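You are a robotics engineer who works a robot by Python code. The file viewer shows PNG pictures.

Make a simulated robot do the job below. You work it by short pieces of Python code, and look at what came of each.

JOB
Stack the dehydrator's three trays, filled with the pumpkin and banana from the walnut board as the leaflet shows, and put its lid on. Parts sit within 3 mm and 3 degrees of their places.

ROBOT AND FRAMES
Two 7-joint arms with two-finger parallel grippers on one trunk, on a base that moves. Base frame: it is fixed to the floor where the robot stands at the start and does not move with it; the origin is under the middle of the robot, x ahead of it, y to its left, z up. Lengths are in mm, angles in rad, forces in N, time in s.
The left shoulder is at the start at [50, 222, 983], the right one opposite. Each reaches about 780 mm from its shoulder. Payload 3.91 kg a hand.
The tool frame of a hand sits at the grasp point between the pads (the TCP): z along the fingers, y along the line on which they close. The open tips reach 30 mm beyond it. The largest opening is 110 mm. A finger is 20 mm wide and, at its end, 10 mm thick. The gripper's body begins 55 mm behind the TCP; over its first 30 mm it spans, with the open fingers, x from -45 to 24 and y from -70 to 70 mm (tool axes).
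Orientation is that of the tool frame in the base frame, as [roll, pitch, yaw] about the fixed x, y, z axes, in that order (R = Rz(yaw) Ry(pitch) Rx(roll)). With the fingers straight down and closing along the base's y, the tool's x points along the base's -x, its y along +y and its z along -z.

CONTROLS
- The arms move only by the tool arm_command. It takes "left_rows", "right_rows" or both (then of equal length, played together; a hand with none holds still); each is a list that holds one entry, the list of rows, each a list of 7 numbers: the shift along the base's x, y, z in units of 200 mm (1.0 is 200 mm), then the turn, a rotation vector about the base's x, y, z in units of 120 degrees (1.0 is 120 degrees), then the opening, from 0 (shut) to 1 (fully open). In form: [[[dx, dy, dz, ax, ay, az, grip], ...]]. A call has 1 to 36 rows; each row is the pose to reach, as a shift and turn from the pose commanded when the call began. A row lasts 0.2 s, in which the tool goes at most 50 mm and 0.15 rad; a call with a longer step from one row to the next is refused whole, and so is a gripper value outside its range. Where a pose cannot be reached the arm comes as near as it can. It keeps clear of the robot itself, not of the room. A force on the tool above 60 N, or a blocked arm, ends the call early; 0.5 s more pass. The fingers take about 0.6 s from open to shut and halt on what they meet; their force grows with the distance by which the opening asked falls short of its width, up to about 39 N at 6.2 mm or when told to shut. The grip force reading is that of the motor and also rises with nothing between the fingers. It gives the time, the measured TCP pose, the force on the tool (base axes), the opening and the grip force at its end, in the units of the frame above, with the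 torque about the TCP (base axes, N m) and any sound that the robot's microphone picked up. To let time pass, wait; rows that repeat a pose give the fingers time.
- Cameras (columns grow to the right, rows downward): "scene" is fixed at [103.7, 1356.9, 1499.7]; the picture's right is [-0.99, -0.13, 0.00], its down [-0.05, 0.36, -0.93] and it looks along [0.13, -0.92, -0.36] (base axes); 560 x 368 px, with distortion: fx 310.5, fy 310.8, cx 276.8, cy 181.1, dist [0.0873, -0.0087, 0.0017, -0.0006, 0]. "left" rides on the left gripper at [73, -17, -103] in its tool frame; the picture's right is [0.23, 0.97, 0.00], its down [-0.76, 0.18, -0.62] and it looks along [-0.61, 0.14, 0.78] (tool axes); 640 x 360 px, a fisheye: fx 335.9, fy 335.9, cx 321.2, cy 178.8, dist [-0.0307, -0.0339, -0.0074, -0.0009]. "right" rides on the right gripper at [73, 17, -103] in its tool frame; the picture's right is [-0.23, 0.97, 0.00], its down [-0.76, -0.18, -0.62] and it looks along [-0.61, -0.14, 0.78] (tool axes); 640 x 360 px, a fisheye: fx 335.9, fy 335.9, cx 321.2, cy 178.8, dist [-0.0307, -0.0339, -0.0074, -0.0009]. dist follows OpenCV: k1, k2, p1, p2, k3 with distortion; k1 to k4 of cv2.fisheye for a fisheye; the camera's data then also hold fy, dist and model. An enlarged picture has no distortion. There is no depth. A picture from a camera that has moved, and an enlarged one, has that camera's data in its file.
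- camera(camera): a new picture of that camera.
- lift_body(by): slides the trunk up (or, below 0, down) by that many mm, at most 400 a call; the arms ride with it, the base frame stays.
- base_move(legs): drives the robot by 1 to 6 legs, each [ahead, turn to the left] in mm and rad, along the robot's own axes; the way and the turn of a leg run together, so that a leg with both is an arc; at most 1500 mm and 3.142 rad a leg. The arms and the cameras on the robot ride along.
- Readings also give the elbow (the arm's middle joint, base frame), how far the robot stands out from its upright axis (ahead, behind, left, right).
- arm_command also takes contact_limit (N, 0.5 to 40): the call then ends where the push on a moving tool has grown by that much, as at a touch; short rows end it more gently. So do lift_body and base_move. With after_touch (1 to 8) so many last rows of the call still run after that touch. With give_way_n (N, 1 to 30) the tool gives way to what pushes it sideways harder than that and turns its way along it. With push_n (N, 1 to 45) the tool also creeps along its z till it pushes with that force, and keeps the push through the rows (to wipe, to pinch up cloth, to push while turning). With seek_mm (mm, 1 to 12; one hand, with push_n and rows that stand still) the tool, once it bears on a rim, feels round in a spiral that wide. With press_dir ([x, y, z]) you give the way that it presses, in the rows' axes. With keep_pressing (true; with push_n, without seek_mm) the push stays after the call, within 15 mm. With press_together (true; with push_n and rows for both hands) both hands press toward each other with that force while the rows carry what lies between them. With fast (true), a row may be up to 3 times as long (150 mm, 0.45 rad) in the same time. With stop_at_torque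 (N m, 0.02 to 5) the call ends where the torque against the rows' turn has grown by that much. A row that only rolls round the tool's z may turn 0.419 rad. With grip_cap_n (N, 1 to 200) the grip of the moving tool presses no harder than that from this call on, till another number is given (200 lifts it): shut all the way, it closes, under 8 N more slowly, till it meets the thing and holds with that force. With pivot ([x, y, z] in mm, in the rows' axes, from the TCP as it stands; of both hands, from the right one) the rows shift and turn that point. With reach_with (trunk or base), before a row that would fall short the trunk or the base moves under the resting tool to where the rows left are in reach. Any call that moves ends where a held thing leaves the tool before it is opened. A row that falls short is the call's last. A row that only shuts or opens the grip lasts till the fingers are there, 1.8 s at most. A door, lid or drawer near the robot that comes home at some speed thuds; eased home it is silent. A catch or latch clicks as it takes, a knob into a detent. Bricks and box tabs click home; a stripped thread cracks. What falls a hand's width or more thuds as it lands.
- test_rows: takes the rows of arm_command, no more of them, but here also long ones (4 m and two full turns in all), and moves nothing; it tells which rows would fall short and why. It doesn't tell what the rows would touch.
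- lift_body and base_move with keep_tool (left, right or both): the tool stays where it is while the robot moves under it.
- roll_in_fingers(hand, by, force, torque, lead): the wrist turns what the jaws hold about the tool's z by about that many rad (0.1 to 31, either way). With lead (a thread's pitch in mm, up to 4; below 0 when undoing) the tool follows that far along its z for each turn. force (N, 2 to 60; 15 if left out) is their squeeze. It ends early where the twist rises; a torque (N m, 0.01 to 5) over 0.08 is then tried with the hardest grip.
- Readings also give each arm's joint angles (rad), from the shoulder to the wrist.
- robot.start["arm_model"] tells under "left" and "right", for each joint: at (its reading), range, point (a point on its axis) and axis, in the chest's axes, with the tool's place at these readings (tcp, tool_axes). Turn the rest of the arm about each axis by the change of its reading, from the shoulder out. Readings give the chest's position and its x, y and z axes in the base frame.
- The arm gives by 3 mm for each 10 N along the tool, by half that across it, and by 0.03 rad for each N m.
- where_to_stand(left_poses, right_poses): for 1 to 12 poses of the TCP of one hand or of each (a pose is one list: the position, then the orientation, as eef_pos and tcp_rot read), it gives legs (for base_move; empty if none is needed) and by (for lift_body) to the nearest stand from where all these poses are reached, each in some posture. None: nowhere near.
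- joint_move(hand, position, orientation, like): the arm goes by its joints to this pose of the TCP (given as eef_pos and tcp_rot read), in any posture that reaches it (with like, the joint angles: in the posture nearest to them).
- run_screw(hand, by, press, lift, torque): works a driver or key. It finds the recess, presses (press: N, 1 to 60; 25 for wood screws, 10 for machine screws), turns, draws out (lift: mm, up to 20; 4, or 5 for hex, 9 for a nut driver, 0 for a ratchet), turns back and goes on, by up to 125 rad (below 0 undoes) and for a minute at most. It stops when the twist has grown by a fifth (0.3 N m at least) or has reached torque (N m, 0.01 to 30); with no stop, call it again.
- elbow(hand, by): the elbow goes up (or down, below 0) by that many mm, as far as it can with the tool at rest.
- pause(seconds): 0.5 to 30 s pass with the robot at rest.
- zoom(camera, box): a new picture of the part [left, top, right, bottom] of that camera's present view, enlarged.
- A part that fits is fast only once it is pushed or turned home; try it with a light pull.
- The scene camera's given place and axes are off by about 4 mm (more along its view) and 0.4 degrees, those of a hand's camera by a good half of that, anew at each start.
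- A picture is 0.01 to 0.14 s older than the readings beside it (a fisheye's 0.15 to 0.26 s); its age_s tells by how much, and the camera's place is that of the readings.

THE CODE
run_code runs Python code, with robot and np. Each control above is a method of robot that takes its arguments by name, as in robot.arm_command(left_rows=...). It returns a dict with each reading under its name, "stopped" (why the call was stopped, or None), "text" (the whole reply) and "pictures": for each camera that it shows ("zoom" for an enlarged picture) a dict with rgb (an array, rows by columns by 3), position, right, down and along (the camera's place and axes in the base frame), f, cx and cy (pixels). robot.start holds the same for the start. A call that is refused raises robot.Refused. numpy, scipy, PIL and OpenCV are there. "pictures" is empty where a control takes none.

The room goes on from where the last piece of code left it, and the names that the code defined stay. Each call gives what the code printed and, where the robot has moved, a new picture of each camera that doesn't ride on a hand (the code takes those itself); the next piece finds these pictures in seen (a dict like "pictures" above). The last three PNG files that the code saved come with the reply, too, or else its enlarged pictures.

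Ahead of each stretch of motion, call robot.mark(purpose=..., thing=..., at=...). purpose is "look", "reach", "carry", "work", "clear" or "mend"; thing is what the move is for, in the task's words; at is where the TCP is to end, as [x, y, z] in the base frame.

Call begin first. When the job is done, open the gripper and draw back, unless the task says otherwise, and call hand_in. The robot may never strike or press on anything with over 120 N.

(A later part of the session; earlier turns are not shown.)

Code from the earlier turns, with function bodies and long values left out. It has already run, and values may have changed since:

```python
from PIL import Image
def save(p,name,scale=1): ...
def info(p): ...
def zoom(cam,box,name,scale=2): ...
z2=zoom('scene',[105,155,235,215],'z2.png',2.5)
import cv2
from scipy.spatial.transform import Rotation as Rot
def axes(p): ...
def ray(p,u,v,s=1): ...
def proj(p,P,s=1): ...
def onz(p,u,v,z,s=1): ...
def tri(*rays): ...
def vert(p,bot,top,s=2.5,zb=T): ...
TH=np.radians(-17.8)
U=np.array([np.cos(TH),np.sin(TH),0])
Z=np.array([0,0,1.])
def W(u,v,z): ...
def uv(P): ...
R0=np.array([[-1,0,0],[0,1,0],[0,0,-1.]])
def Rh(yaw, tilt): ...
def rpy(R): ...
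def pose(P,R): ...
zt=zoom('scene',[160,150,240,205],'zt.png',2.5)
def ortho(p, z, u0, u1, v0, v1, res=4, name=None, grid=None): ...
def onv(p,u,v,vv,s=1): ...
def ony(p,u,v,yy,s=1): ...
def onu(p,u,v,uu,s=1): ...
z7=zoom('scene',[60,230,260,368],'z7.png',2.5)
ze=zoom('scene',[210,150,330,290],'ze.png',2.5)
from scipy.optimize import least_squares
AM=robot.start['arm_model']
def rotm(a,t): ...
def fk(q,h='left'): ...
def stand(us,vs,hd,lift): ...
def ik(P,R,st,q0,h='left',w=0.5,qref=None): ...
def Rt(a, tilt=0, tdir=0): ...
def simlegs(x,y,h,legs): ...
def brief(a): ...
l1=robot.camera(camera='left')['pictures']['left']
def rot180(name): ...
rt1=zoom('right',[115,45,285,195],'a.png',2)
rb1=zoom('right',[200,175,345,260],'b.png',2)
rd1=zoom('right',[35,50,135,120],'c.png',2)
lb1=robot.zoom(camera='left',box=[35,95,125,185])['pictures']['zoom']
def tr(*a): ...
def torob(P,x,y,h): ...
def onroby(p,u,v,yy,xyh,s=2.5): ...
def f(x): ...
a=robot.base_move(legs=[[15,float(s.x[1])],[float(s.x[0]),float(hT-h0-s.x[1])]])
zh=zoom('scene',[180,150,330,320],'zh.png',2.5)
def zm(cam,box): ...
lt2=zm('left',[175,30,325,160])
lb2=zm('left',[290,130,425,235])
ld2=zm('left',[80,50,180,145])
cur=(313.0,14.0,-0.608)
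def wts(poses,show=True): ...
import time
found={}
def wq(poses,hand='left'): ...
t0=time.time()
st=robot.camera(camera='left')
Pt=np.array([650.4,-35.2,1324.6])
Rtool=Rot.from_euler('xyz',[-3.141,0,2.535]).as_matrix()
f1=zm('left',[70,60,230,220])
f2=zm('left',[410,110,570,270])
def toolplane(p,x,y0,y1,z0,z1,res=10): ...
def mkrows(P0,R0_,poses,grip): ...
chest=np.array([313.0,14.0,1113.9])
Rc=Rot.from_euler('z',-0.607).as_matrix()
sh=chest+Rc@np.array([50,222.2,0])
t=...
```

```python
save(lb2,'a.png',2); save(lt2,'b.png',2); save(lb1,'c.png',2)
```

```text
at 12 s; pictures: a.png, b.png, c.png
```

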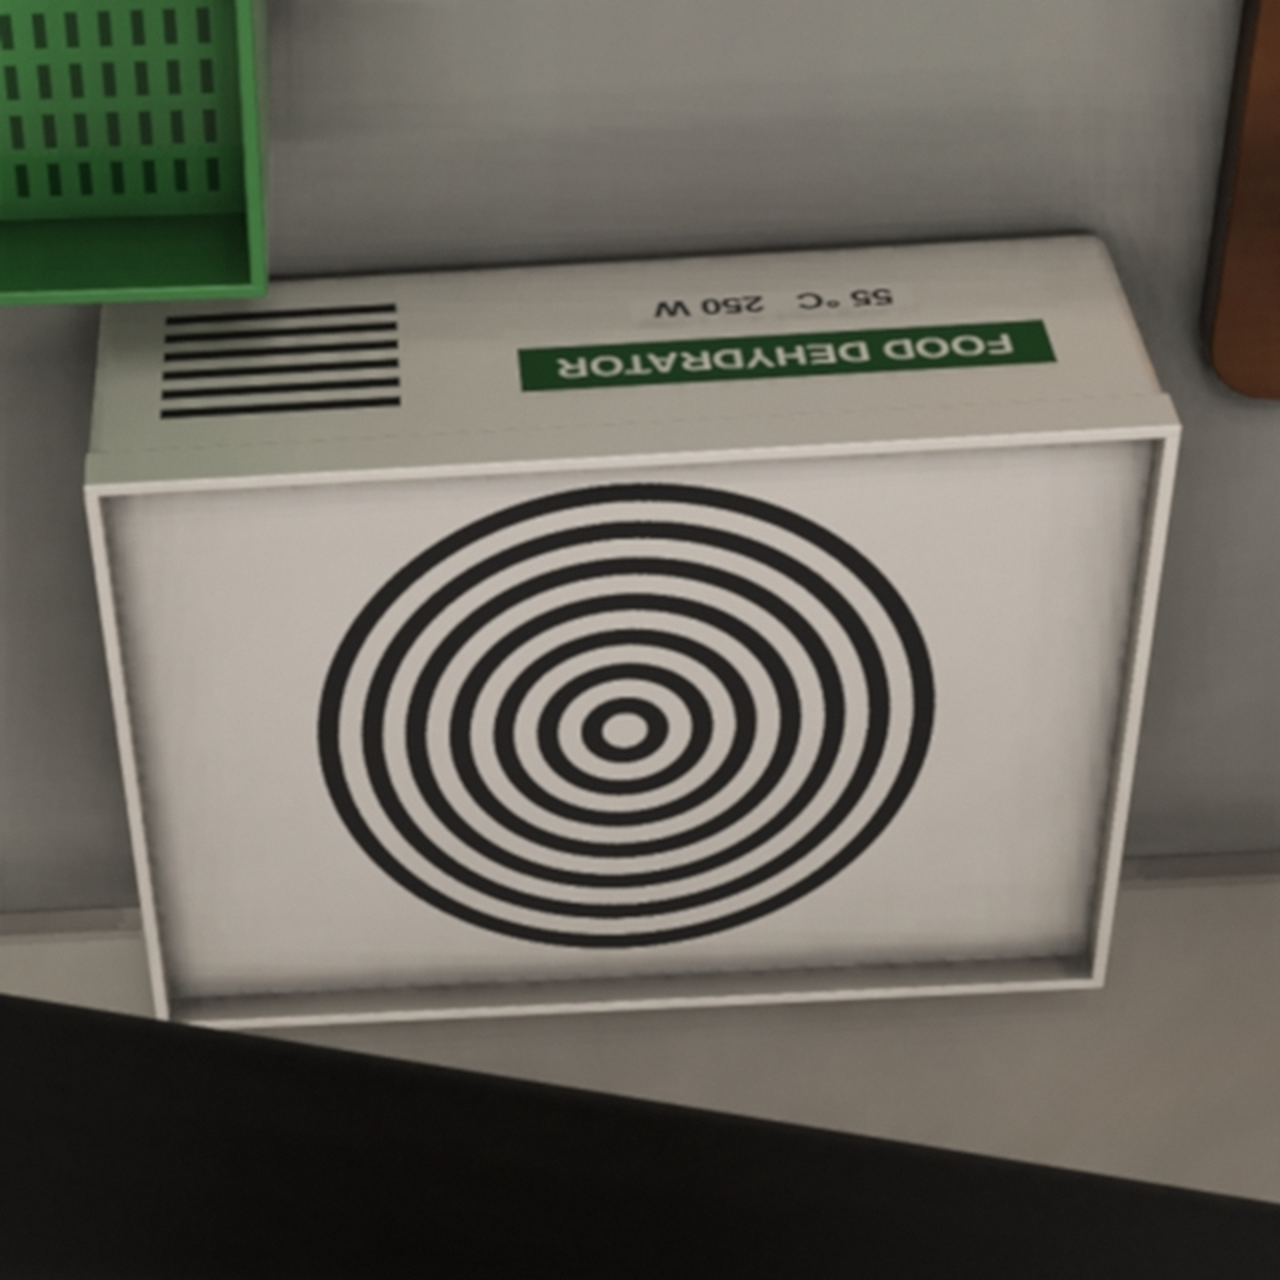

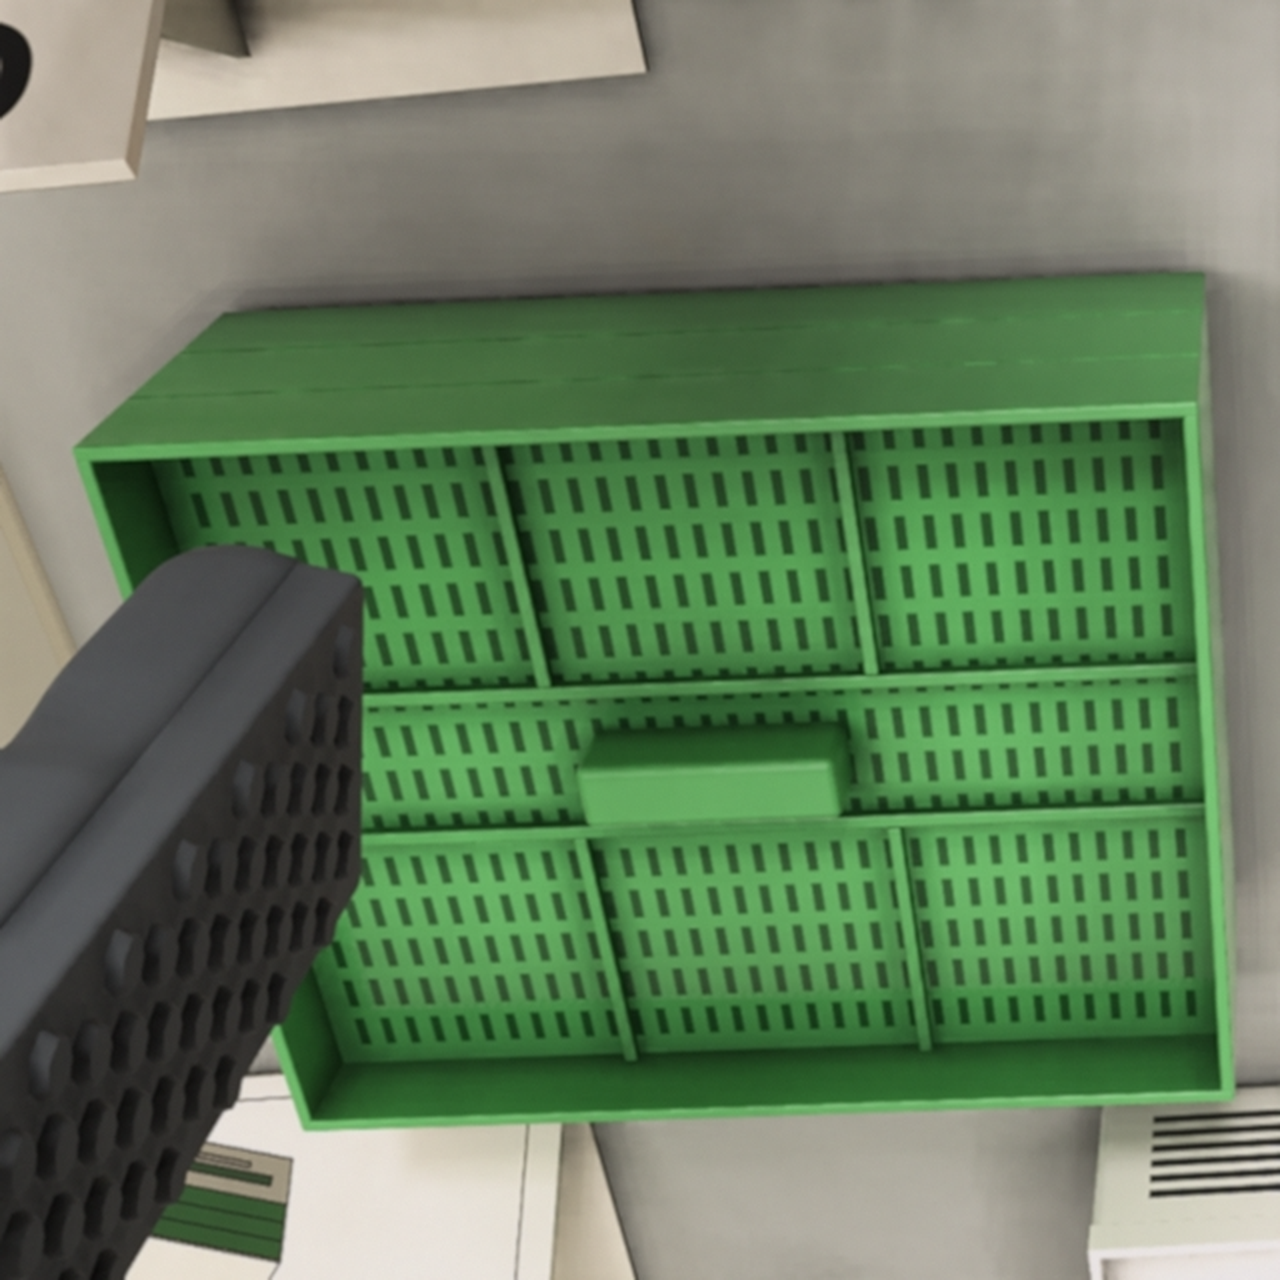

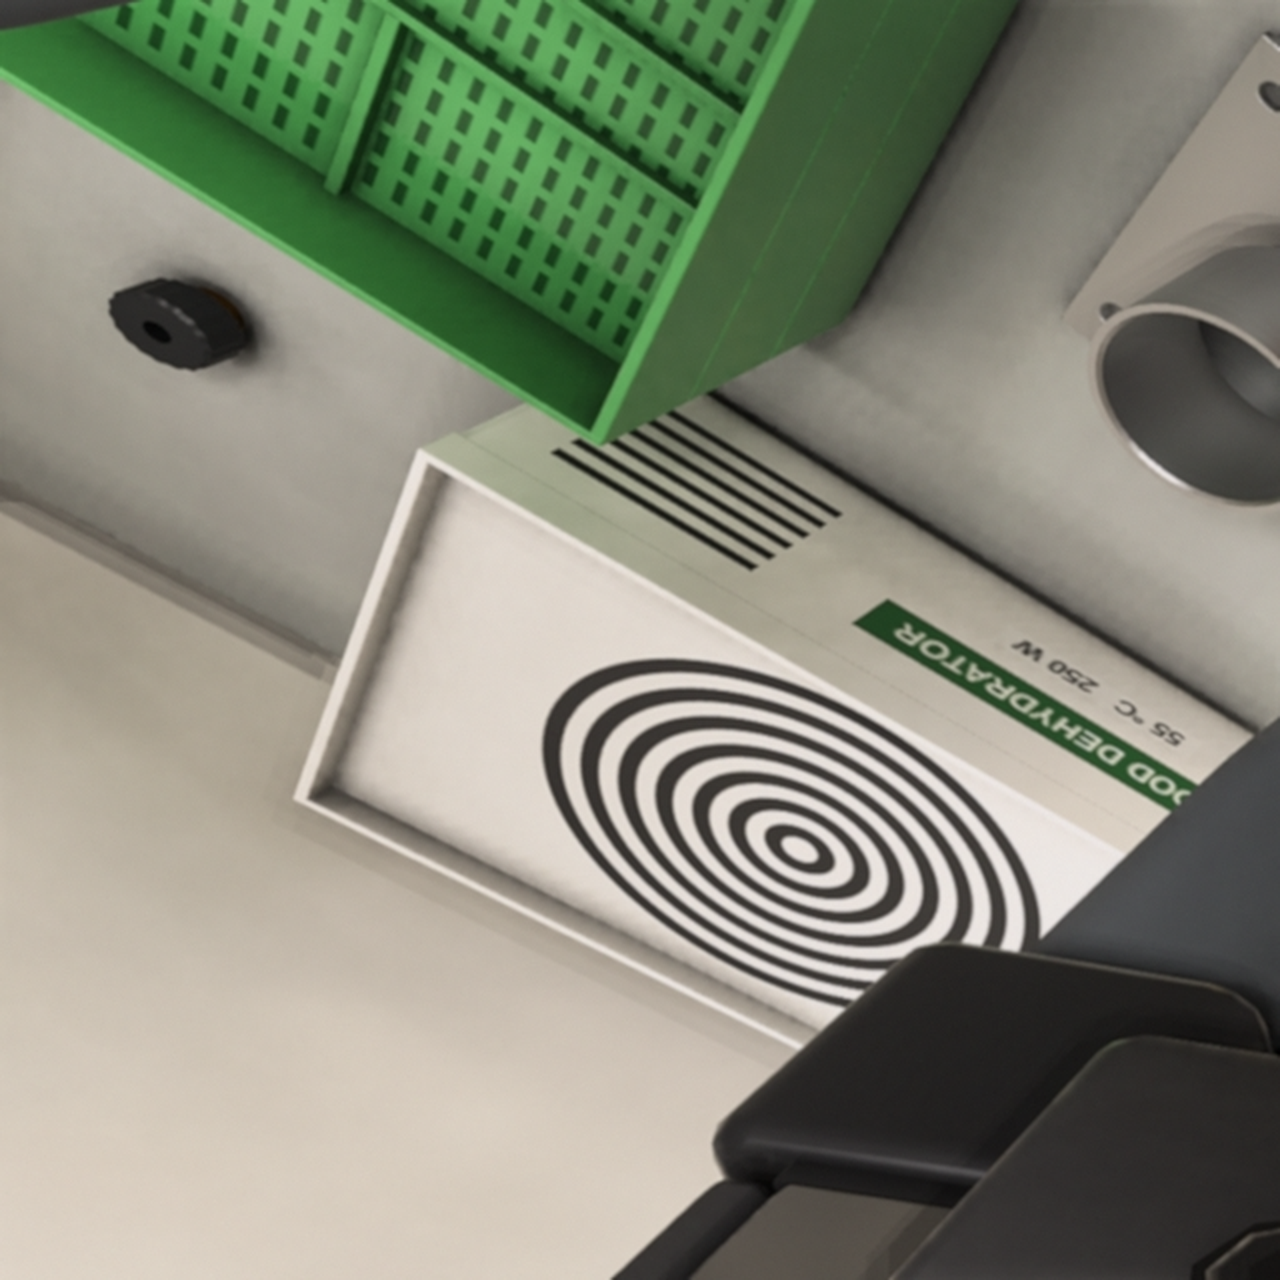

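```python
def orth(A):
    u_,s_,vt=np.linalg.svd(A); return u_@vt
def corr(p,c):
    # c: 3 shifts (camera axes, mm) + 3 turns (camera axes, rad)
    q=dict(p); A=orth(axes(p)); q['position']=np.array(p['position'])+A.T@c[:3]
    A2=(A.T@Rot.from_rotvec(c[3:6]).as_matrix()).T
    q['right'],q['down'],q['along']=A2; return q
def fr(cu,cv,yaw,z):
    c,s=np.cos(yaw),np.sin(yaw)
    return lambda a,b,h=0: W(cu+c*a-s*b,cv+s*a+c*b,z+h)
OBS=[] # (cam, viewid, pic, scale, name, (u,v))
def add(cam,vid,p,s,**kw):
    for k,q in kw.items(): OBS.append((cam,vid,p,s,k,q))
add('scene',0,z2,2.5,bFL=(350,478),bFR=(699,333),bBR=(467,289),bBL=(104,422),bC=(413,390))
add('scene',0,zt,2.5,tFL=(640,483),tBL=(252,401),tBR=(705,222),tFR=(1071,285),tFLb=(665,750),tFRb=(1085,528),knob=(1186,294))
add('right',1,rt1,2,tFL=(1193,653),tBL=(1046,1125),tBR=(215,898),tFLb=(1233,505))
add('right',1,rb1,2,bFL=(1186,708),bFR=(199,467),bBR=(103,931),bC=(629,797),tBL=(434,383))
add('right',1,rd1,2,knob=(694,641))
add('left',2,lb1,2,bFR=(421,450),bBR=(294,798),bC=(799,849),tBL=(603,444),tBLb=(849,318))
add('left',3,lb2,2,bFL=(1181,427),bFR=(84,487),bBL=(1104,986),bC=(625,730),tBL=(267,296))
add('left',3,lt2,2,tFL=(1200,403),tFR=(75,450),tBL=(1234,1098),tBR=(304,1130),tFLb=(1204,272),tFRb=(224,313))
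add('left',3,ld2,1,knob=(370,389))
PN=['bu','bv','by','bz','bcz','tu','tv','ty','tz','th','hw','hl','ku','kv','kz']
P0=dict(bu=1012,bv=213,by=0,bz=918,bcz=-8,tu=794,tv=32,ty=0,tz=935,th=90,hw=81,hl=113,ku=784,kv=-254,kz=866)
def modelpts(d):
    B=fr(d['bu'],d['bv'],d['by'],d['bz']); Tt=fr(d['tu'],d['tv'],d['ty'],d['tz']); a,b=d['hw'],d['hl']; m={}
    for nm,(sa,sb) in dict(FL=(-1,1),FR=(-1,-1),BL=(1,1),BR=(1,-1)).items():
        m['b'+nm]=B(sa*a,sb*b); m['t'+nm]=Tt(sa*a,sb*b); m['t'+nm+'b']=Tt(sa*a,sb*b,-d['th'])
    m['bC']=B(0,0,d['bcz']); m['knob']=W(d['ku'],d['kv'],d['kz']); return m
def bundle(verbose=True):
    cams=['scene','left','right']; vids=sorted({o[1] for o in OBS if o[0]!='scene'}); n=len(PN)
    sig={'scene':np.array([4,4,8,.007,.007,.007]),'left':np.array([2.2]*3+[.004]*3),'right':np.array([2.2]*3+[.004]*3)}
    vs=np.array([.3]*3+[.0008]*3)
    def un(x):
        d=dict(zip(PN,x[:n])); C={c:x[n+6*i:n+6*i+6]*sig[c] for i,c in enumerate(cams)}
        D={v:x[n+18+6*i:n+24+6*i]*vs for i,v in enumerate(vids)}; D[0]=np.zeros(6); return d,C,D
    def f(x):
        d,C,D=un(x); m=modelpts(d); res=[]; cache={}
        for cam,vid,p,s,k,q in OBS:
            if id(p) not in cache: cache[id(p)]=corr(p,C[cam]+D[vid])
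            res+=list((proj(cache[id(p)],m[k],s)[0]-q)/1.5)
        return np.r_[res,x[n:]]
    s=least_squares(f,np.r_[[P0[k] for k in PN],np.zeros(18+6*len(vids))],x_scale='jac')
    d,C,D=un(s.x); sd=np.sqrt(np.diag(np.linalg.inv(s.jac.T@s.jac)))
    if verbose:
        print({k:(round(d[k],4 if k.endswith('y') else 2),round(e,4 if k.endswith('y') else 2)) for k,e in zip(PN,sd)})
        for i,c in enumerate(cams): print(c,C[c][:3],C[c][3:]*1000,'sd',(sd[n+6*i:n+6*i+6]*sig[c])*[1,1,1,1000,1000,1000])
        rr=s.fun[:2*len(OBS)].reshape(-1,2)*1.5; print('rms px',np.sqrt((rr**2).mean()),[(o[1],o[4],np.round(e,1)) for o,e in zip(OBS,rr) if np.abs(e).max()>2.5])
    return d,C,D
G,CAL,DV=bundle()
```

```text
{'bu': (np.float64(1000.84), np.float64(3.1)), 'bv': (np.float64(213.29), np.float64(1.78)), 'by': (np.float64(0.005), np.float64(0.0023)), 'bz': (np.float64(927.02), np.float64(2.54)), 'bcz': (np.float64(-7.46), np.float64(0.31)), 'tu': (np.float64(784.15), np.float64(2.19)), 'tv': (np.float64(35.88), np.float64(1.47)), 'ty': (np.float64(-0.0232), np.float64(0.0022)), 'tz': (np.float64(945.04), np.float64(2.44)), 'th': (np.float64(89.75), np.float64(0.5)), 'hw': (np.float64(79.58), np.float64(0.38)), 'hl': (np.float64(110.02), np.float64(0.49)), 'ku': (np.float64(772.45), np.float64(2.42)), 'kv': (np.float64(-243.2), np.float64(2.54)), 'kz': (np.float64(881.11), np.float64(3.02))}
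scene [ 0.43 -1.34 -6.84] [ 6.83 -2.58 -4.83] sd [3.04 2.95 6.14 1.51 1.91 1.63]
left [-2.03  1.09  0.7 ] [-3.91  1.19 -2.06] sd [1.24 1.57 1.41 1.67 1.68 1.78]
right [ 0.87 -2.4  -1.03] [-1.27  0.14  3.47] sd [1.26 1.45 1.47 1.88 2.15 1.94]
rms px 1.0541494076582274 [(2, 'bC', array([2.9, 0.7])), (3, 'tFL', array([-2.5,  0.6]))]
at 12 s; pictures: none, as the robot has not moved
```

```python
zv2=zm('scene',[200,150,380,330])
def robray(p,u,v,xyh,s=2.5):
    o,d=ray(corr(p,CAL['scene']),u,v,s); a=torob(o,*xyh); return a,torob(o+d,*xyh)-a
x2=(253.7,33.7,0.266); x3=(313.0,14.0,-0.607)
print('hip hub',tri(robray(zv2,792,500,x2),robray(zh,720,521,x3)))
print('knee hub',tri(robray(zv2,530,813,x2),robray(zh,562,713,x3)))
print('label',tri(robray(zv2,768,127,x2),robray(zh,778,132,x3)))
print('box corner',tri(robray(zv2,700,420,x2),robray(zh,690,415,x3)))
zc7=corr(z7,CAL['scene']); 
print('edge',[uv(onz(zc7,*q,850,2.5)) for q in [(3,750),(948,0)]], [uv(onz(corr(l1,CAL['left']),*q,850,2)) for q in [(597,0),(745,150),(870,290)]])
print('edge lower',[uv(onu(zc7,*q,433,2.5)) for q in [(3,810),(1030,0)]],'apron lower',[uv(onu(zc7,*q,468,2.5)) for q in [(3,880),(1040,52)]])
print('leg',uv(onz(corr(ze,CAL['scene']),793,845,0,2.5)))
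save(zm('scene',[225,205,320,275]),'a.png',2.5)
```

```text
hip hub (array([-81.56, 169.25, 755.39]), [1.1, 1.1])
knee hub (array([145.18, 165.39, 444.74]), [1.1, 1.1])
label (array([ -68.  ,   86.16, 1060.8 ]), [1.4, 1.4])
box corner (array([ -8.97, 131.03, 812.09]), [1.9, 1.9])
edge [array([ 430.94, 1023.9 ,  850.  ]), array([477.72, 419.12, 850.  ])] [array([436.59, 380.05, 850.  ]), array([438.14, 571.73, 850.  ]), array([435.28, 782.78, 850.  ])]
edge lower [array([ 433.  , 1028.73,  824.16]), array([433.  , 395.85, 849.33])] apron lower [array([ 468.  , 1021.77,  762.89]), array([468.  , 346.41, 777.11])]
leg [ 469.   -441.23    0.  ]
at 12 s; pictures: a.png
```

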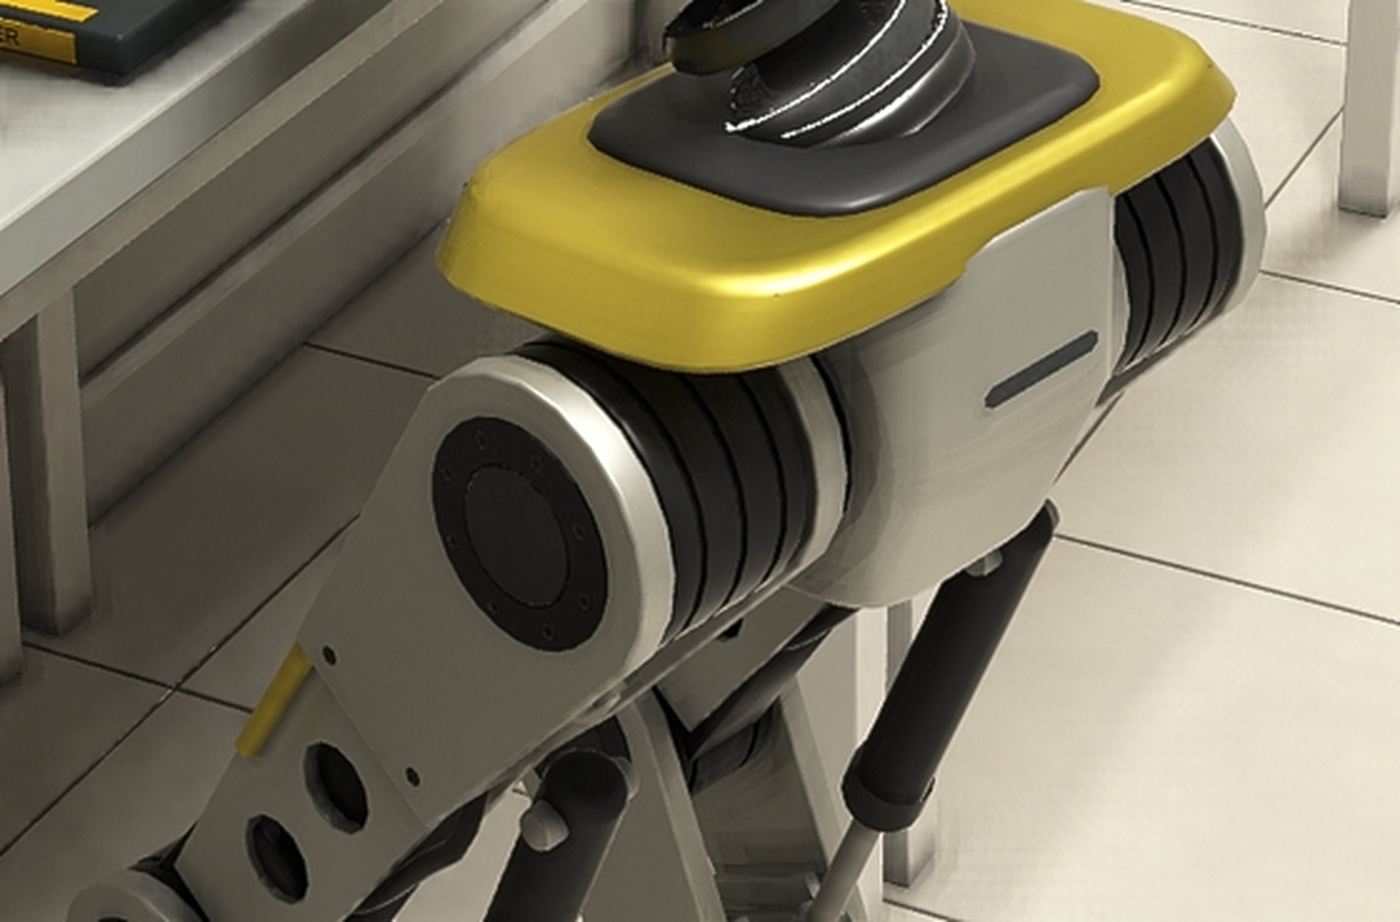

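```python
d2r=np.radians
legs=[[-62,d2r(-18)],[-20,d2r(-55)],[-250,0]]
x=simlegs(313,14,-0.607,legs); print(uv([x[0],x[1],0]),np.degrees(x[2]-TH))
robot.mark(purpose='reach',thing='first tray',at=list(map(float,W(784,36,1000))))
a=robot.base_move(legs=[[float(d),float(t)] for d,t in legs]); brief(a)
cp=np.array(a['chest position']); hd=np.arctan2(a['chest axes'][1][0],a['chest axes'][0][0]); print(uv(cp),np.degrees(hd-TH),a['robot x, y, heading'])
cur=(cp[0],cp[1],a['robot x, y, heading'][2])
l3=robot.camera(camera='left')['pictures']['left']; save(l3,'l.png',2)
save(zm('scene',[150,150,330,368]),'a.png',2.5)
```

```text
[229.25 403.12   0.  ] -89.97853816444098
{'stopped': None, 't': 17.6, 'left_eef_pos': [391.8, -24.5, 1323.2], 'left_tcp_rot': [3.141, -0.001, 1.253], 'left_ft_force': [0.4, -0.2, -0.4], 'left_opening': 109.9, 'left_finger_force': 0.1, 'left_joint angles': [2.866, 0.463, -2.047, 1.367, 2.635, -2.012, 0.864], 'left_elbow': [624.0, 79.8, 1372.8], 'robot x, y, heading': [343.6, 310.4, -1.888], 'chest position': [342.3, 313.8, 1113.0], 'stands out': [359.0, 293.0, 413.0, 433.0]}
[ 229.99  403.42 1113.  ] 126.03383553807598 [343.6, 310.4, -1.888]
at 18 s; pictures: scene, l.png, a.png
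```

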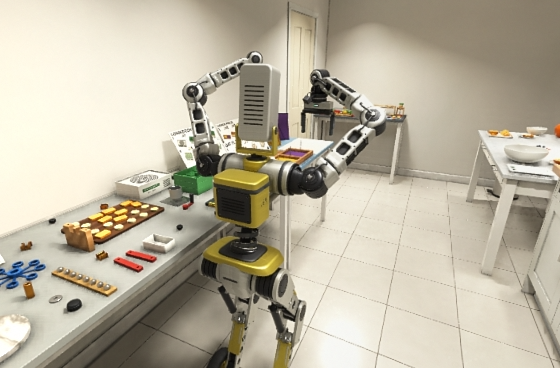

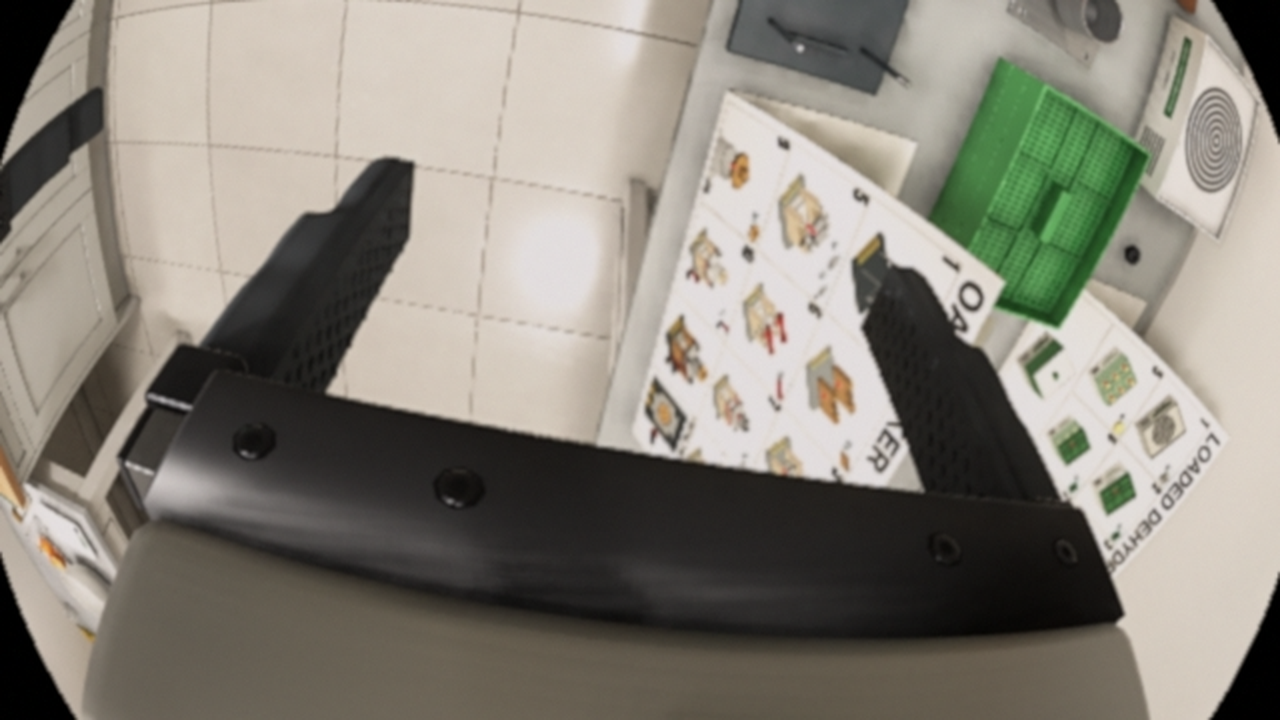

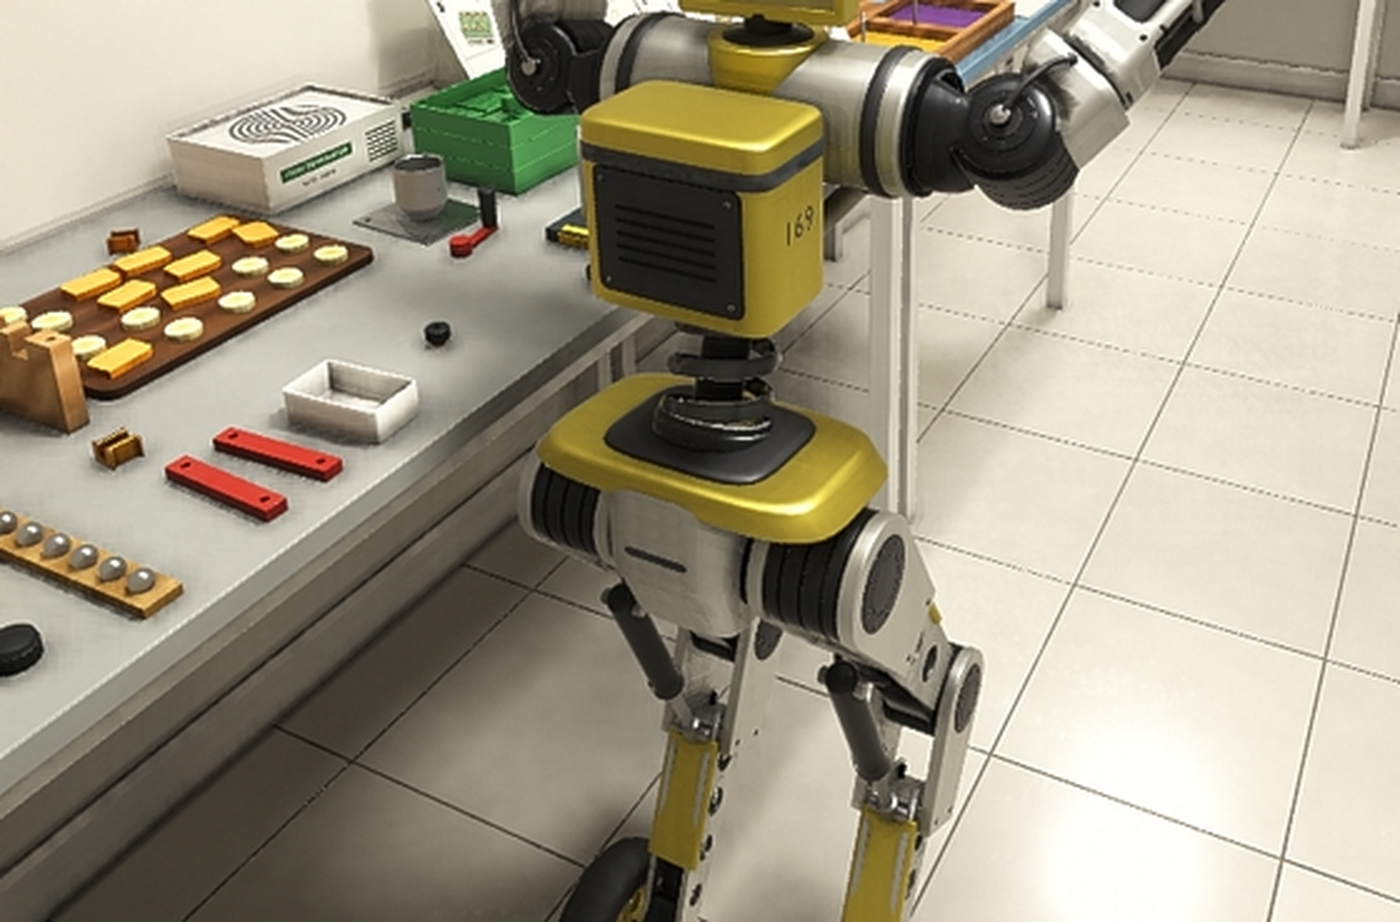

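```python
lt3=zm('left',[460,20,585,170]); lb3=zm('left',[560,0,635,125])
h0=-1.888; tgt=W(254,250,0); hE=TH+d2r(-81)
def f(x):
    a=simlegs(cp[0],cp[1],h0,[[30,x[1]],[x[0],hE-h0-x[1]]]); return [a[0]-tgt[0],a[1]-tgt[1]]
s=least_squares(f,[100,0.2]); print(s.x,s.fun,hE-h0-s.x[1])
a=robot.base_move(legs=[[30,float(s.x[1])],[float(s.x[0]),float(hE-h0-s.x[1])]]); brief(a)
cp=np.array(a['chest position']); Rc=np.array(a['chest axes']).T; print(uv(cp),np.degrees(np.arctan2(Rc[1,0],Rc[0,0])-TH),'shoulder',uv(cp+Rc@[50,222.2,0]))
last=a
l4=robot.camera(camera='left')['pictures']['left']; save(l4,'l.png',2)
save(lt3,'a.png',2); save(lb3,'b.png',2)
```

```text
[125.42   0.19] [-0.  0.] -0.02789280296748181
{'stopped': None, 't': 19.9, 'left_eef_pos': [423.2, -165.5, 1321.6], 'left_tcp_rot': [-3.142, 0.001, 1.418], 'left_ft_force': [-0.3, -1.4, 0.6], 'left_opening': 109.9, 'left_finger_force': 0.0, 'left_joint angles': [2.866, 0.464, -2.046, 1.368, 2.635, -2.012, 0.866], 'left_elbow': [634.5, -22.8, 1374.7], 'robot x, y, heading': [323.4, 157.6, -1.727], 'chest position': [320.4, 158.0, 1114.8], 'stands out': [359.0, 293.0, 413.0, 433.0]}
[ 256.76  248.38 1114.8 ] -81.00671294672456 shoulder [ 484.04  233.73 1114.78]
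at 20 s; pictures: scene, l.png, a.png, b.png
```

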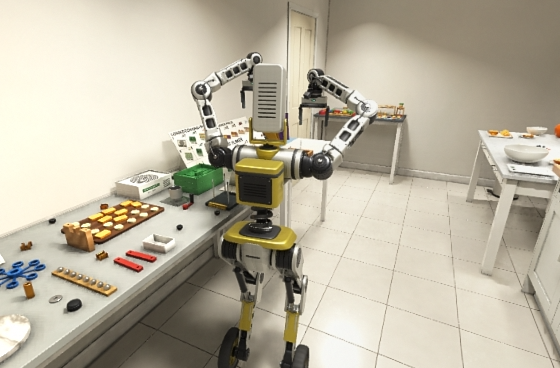

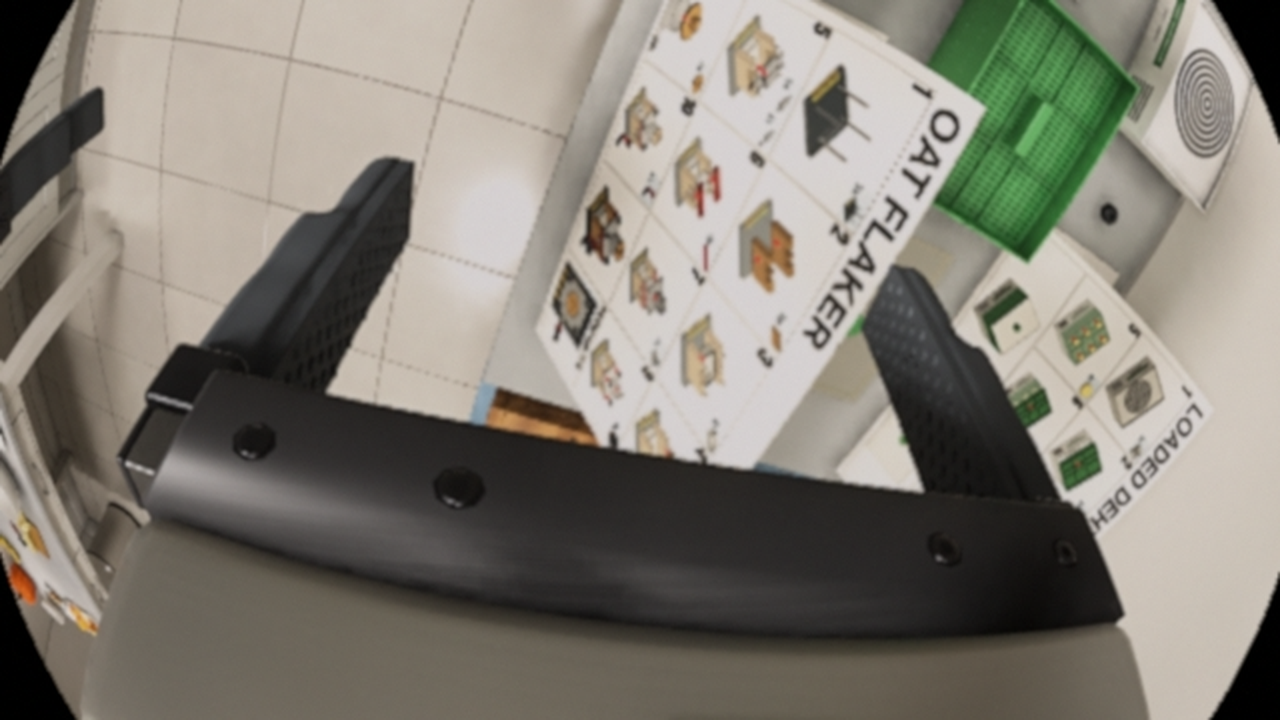

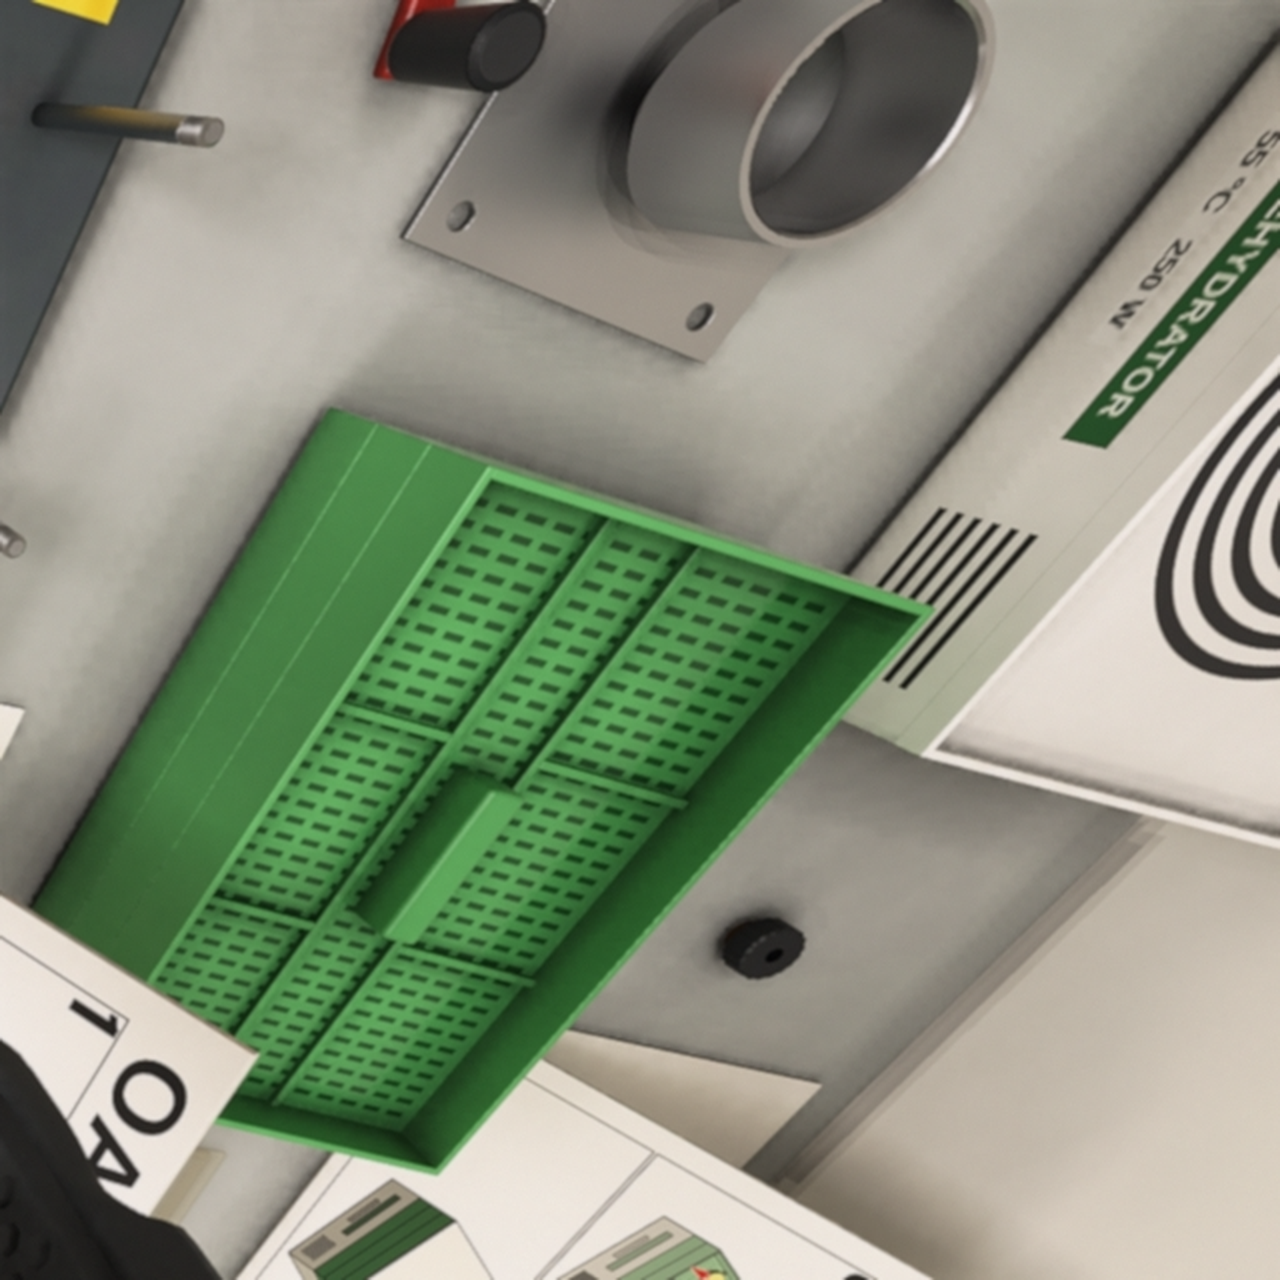

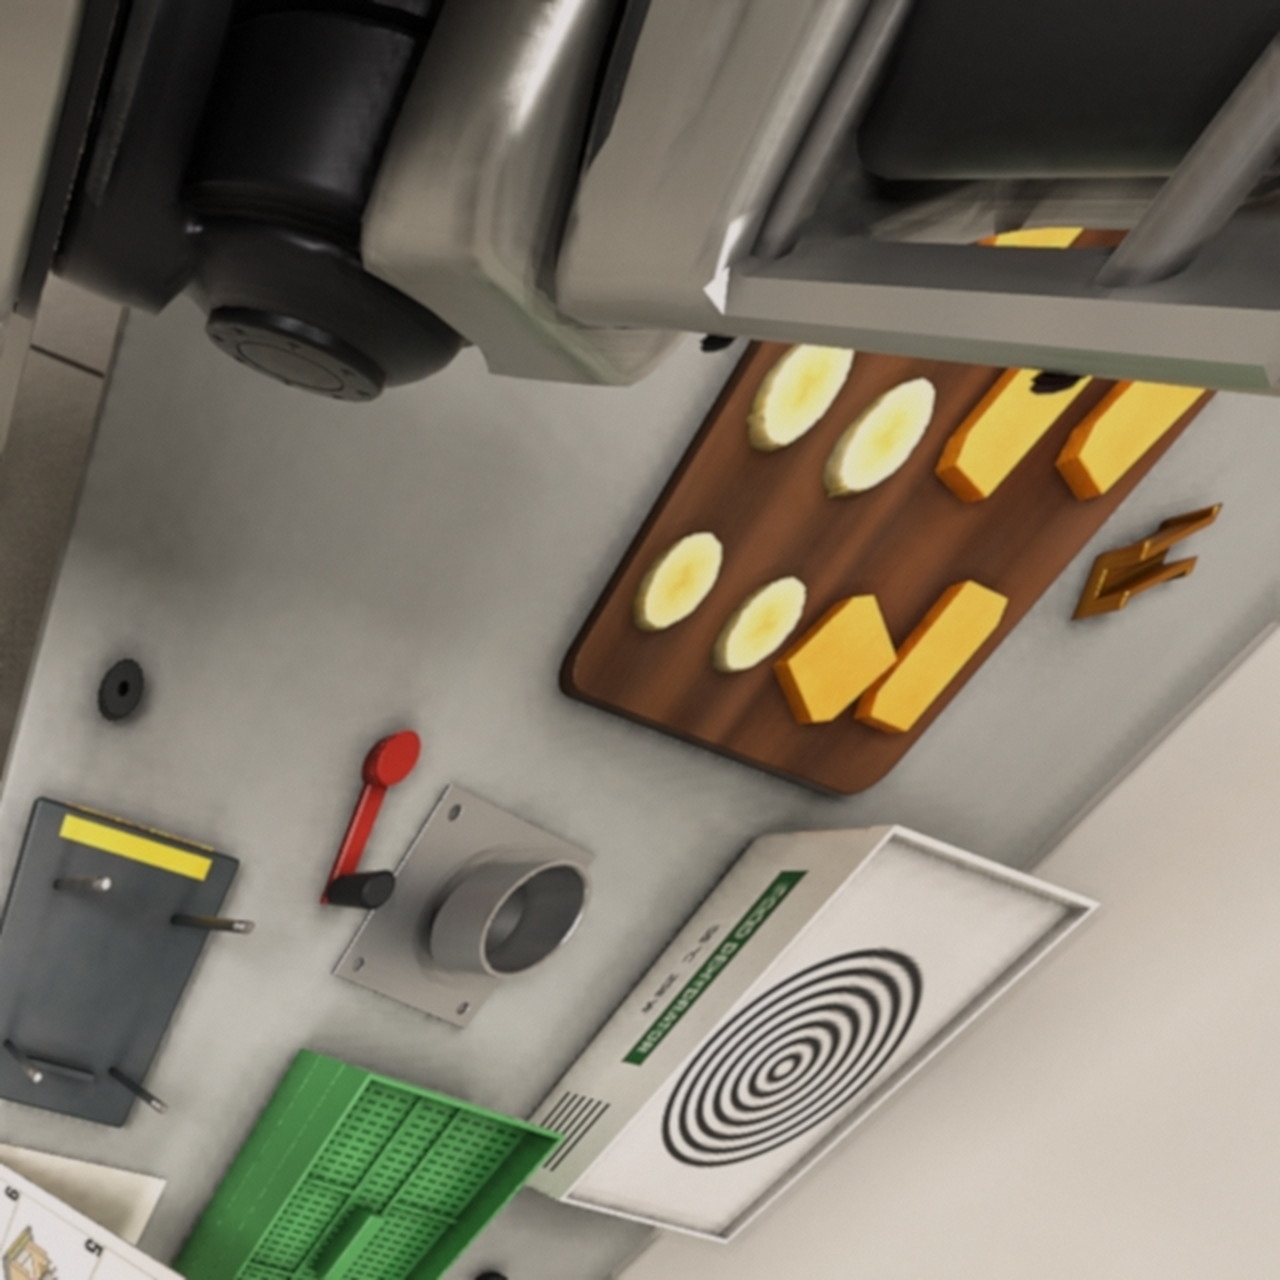

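```python
def axes_at(q,h='left'):
    m=AM[h]; Rr=np.eye(3); out=[]
    for i in range(7):
        out.append(Rr@np.array(m['axis'][i])); Rr=Rr@rotm(m['axis'][i],q[i]-m['at'][i])
    return np.array(out)
AX=np.round(axes_at(np.zeros(7))); print(AX)
RG=np.array(AM['left']['range']); SH=np.array([50,222.2,0]); E0=np.array([20,0,-297.6]); F0=np.array([-20,0,-288.0])
def wrap(x): return (x+np.pi)%(2*np.pi)-np.pi
def allik(P,R,psi):
    Pc=Rc.T@(P-cp); Rt_=Rc.T@R; w=Pc-190*Rt_[:,2]-SH; d=np.linalg.norm(w)
    a_,b_=np.linalg.norm(E0),np.linalg.norm(F0)
    if d>a_+b_: return []
    q4=np.pi-np.arccos((a_*a_+b_*b_-d*d)/(2*a_*b_))+np.arctan2(20,297.6)+np.arctan2(20,288)
    R4=rotm(AX[3],q4); w0=E0+R4@F0
    n0=w0/np.linalg.norm(w0); e0=E0-n0*(E0@n0); e0/=np.linalg.norm(e0)
    n=w/d; up=Z-n*(Z@n); up/=np.linalg.norm(up); lf=np.cross(up,n); e=np.cos(psi)*up+np.sin(psi)*lf
    Rs=np.array([n,e,np.cross(n,e)]).T@np.array([n0,e0,np.cross(n0,e0)])
    y,x,z=Rot.from_matrix(Rs).as_euler('YXZ'); out=[]
    Rw=(Rs@R4).T@Rt_@R0.T; a5,a6,a7=Rot.from_matrix(Rw).as_euler('ZYZ')
    for sb,(y_,x_,z_) in enumerate([(y,x,z),(y+np.pi,np.pi-x,z+np.pi)]):
        for wb,(b5,b6,b7) in enumerate([(a5,a6,a7),(a5+np.pi,-a6,a7+np.pi)]):
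            q=wrap(np.array([y_*AX[0][1],x_*AX[1][0],z_*AX[2][2],q4,b5*AX[4][2],b6*AX[5][1],b7*AX[6][2]]))
            out.append((sb,int(q[5]<0),q,uv(cp+Rc@(SH+Rs@E0))))
    return out
import warnings; warnings.filterwarnings('ignore')
o=allik(W(784,36,960),Rt(-90),0.5); print(o[0], uv(cp+Rc@fk(o[0][2])[0]))
def ranges(P,R,mg=0.05):
    res={}
    for ps in range(-110,111,5):
        for sb,wb,q,el in allik(P,R,d2r(ps)):
            ok=np.all(q>RG[:,0]+mg)&np.all(q<RG[:,1]-mg)
            if ok: res.setdefault((sb,wb),[]).append(ps)
    s=''
    for k in sorted(res):
        L=res[k]; seg=[]; st_=L[0]
        for i in range(1,len(L)+1):
            if i==len(L) or L[i]-L[i-1]>5: seg.append((st_,L[i-1])); st_=L[i] if i<len(L) else None
        s+=f' {k}:{seg}'
    return s
KP=dict(tray=W(784,36,960),tray3=W(784,36,895),trayup=W(784,36,1080),deh=W(1001,213,990),nearR=W(955,140,955),nearL=W(955,286,955),farR=W(1047,140,955),farL=W(1047,286,955),farM3=W(1047,213,1020),b11=W(755,385,892),b11up=W(755,385,1000),b15=W(755,630,892),b41=W(920,392,892),b44=W(920,540,892),b23=W(810,510,892),lid=W(772,-243,895))
for k,P in KP.items(): print(k,ranges(P,Rt(-90)))
```

```text
[[ 0. -1.  0.]
 [ 1.  0.  0.]
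 [-0. -0.  1.]
 [ 0. -1. -0.]
 [-0. -0.  1.]
 [ 0. -1.  0.]
 [-0. -0.  1.]]
(0, 1, array([ 3.07,  0.69,  2.52,  1.95,  2.43, -0.82, -0.4 ]), array([ 684.97,  234.06, 1335.21])) [784.    35.89 960.02]
tray  (0, 0):[(-110, 10)] (0, 1):[(-110, -15), (105, 110)] (1, 0):[(25, 45)] (1, 1):[(25, 110)]
tray3  (0, 0):[(-110, 15)] (0, 1):[(-110, -10), (10, 15), (95, 110)] (1, 0):[(15, 35)] (1, 1):[(15, 110)]
trayup  (0, 0):[(-100, -5)] (0, 1):[(-100, -20)] (1, 0):[(40, 60)] (1, 1):[(40, 100)]
deh  (0, 0):[(-110, 0)] (0, 1):[(-110, -20)] (1, 0):[(-65, 110)] (1, 1):[(-65, -20), (20, 110)]
nearR  (0, 0):[(-110, 10), (110, 110)] (0, 1):[(-110, -20), (110, 110)] (1, 0):[(-30, 110)] (1, 1):[(-30, -20), (20, 110)]
nearL  (0, 0):[(-110, -15)] (0, 1):[(-110, -20)] (1, 0):[(-65, 110)] (1, 1):[(-65, -20), (20, 110)]
farR  (0, 0):[(-110, 15), (95, 110)] (0, 1):[(-110, -20), (95, 110)] (1, 0):[(-45, 95)] (1, 1):[(-45, -20), (20, 95)]
farL  (0, 0):[(-110, -5)] (0, 1):[(-110, -20)] (1, 0):[(-65, 110)] (1, 1):[(-65, -20), (20, 110)]
farM3  (0, 0):[(-110, 10)] (0, 1):[(-110, -20)] (1, 0):[(-75, 110)] (1, 1):[(-75, -20), (20, 110)]
b11  (0, 0):[(-110, -30)] (1, 0):[(-65, -10)] (1, 1):[(-25, -10)]
b11up  (0, 0):[(-105, -25)] (0, 1):[(-50, -25)] (1, 0):[(-75, -55)]
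b15  (0, 0):[(-100, -95)] (1, 0):[(-110, -75)]
b41  (0, 0):[(-110, -30)] (0, 1):[(-110, -30)] (1, 0):[(-65, 110)] (1, 1):[(-65, -15), (15, 110)]
b44  (0, 0):[(-85, -75)] (0, 1):[(-85, -75)] (1, 0):[(-80, -80), (-5, 85), (110, 110)] (1, 1):[(-80, -80), (20, 85), (110, 110)]
b23  (0, 0):[(-110, -50)] (1, 0):[(-75, 5)] (1, 1):[(-40, -15)]
lid  (0, 0):[(-110, -35), (45, 60)] (0, 1):[(-110, -35), (45, 110)]
at 20 s; pictures: none, as the robot has not moved
```

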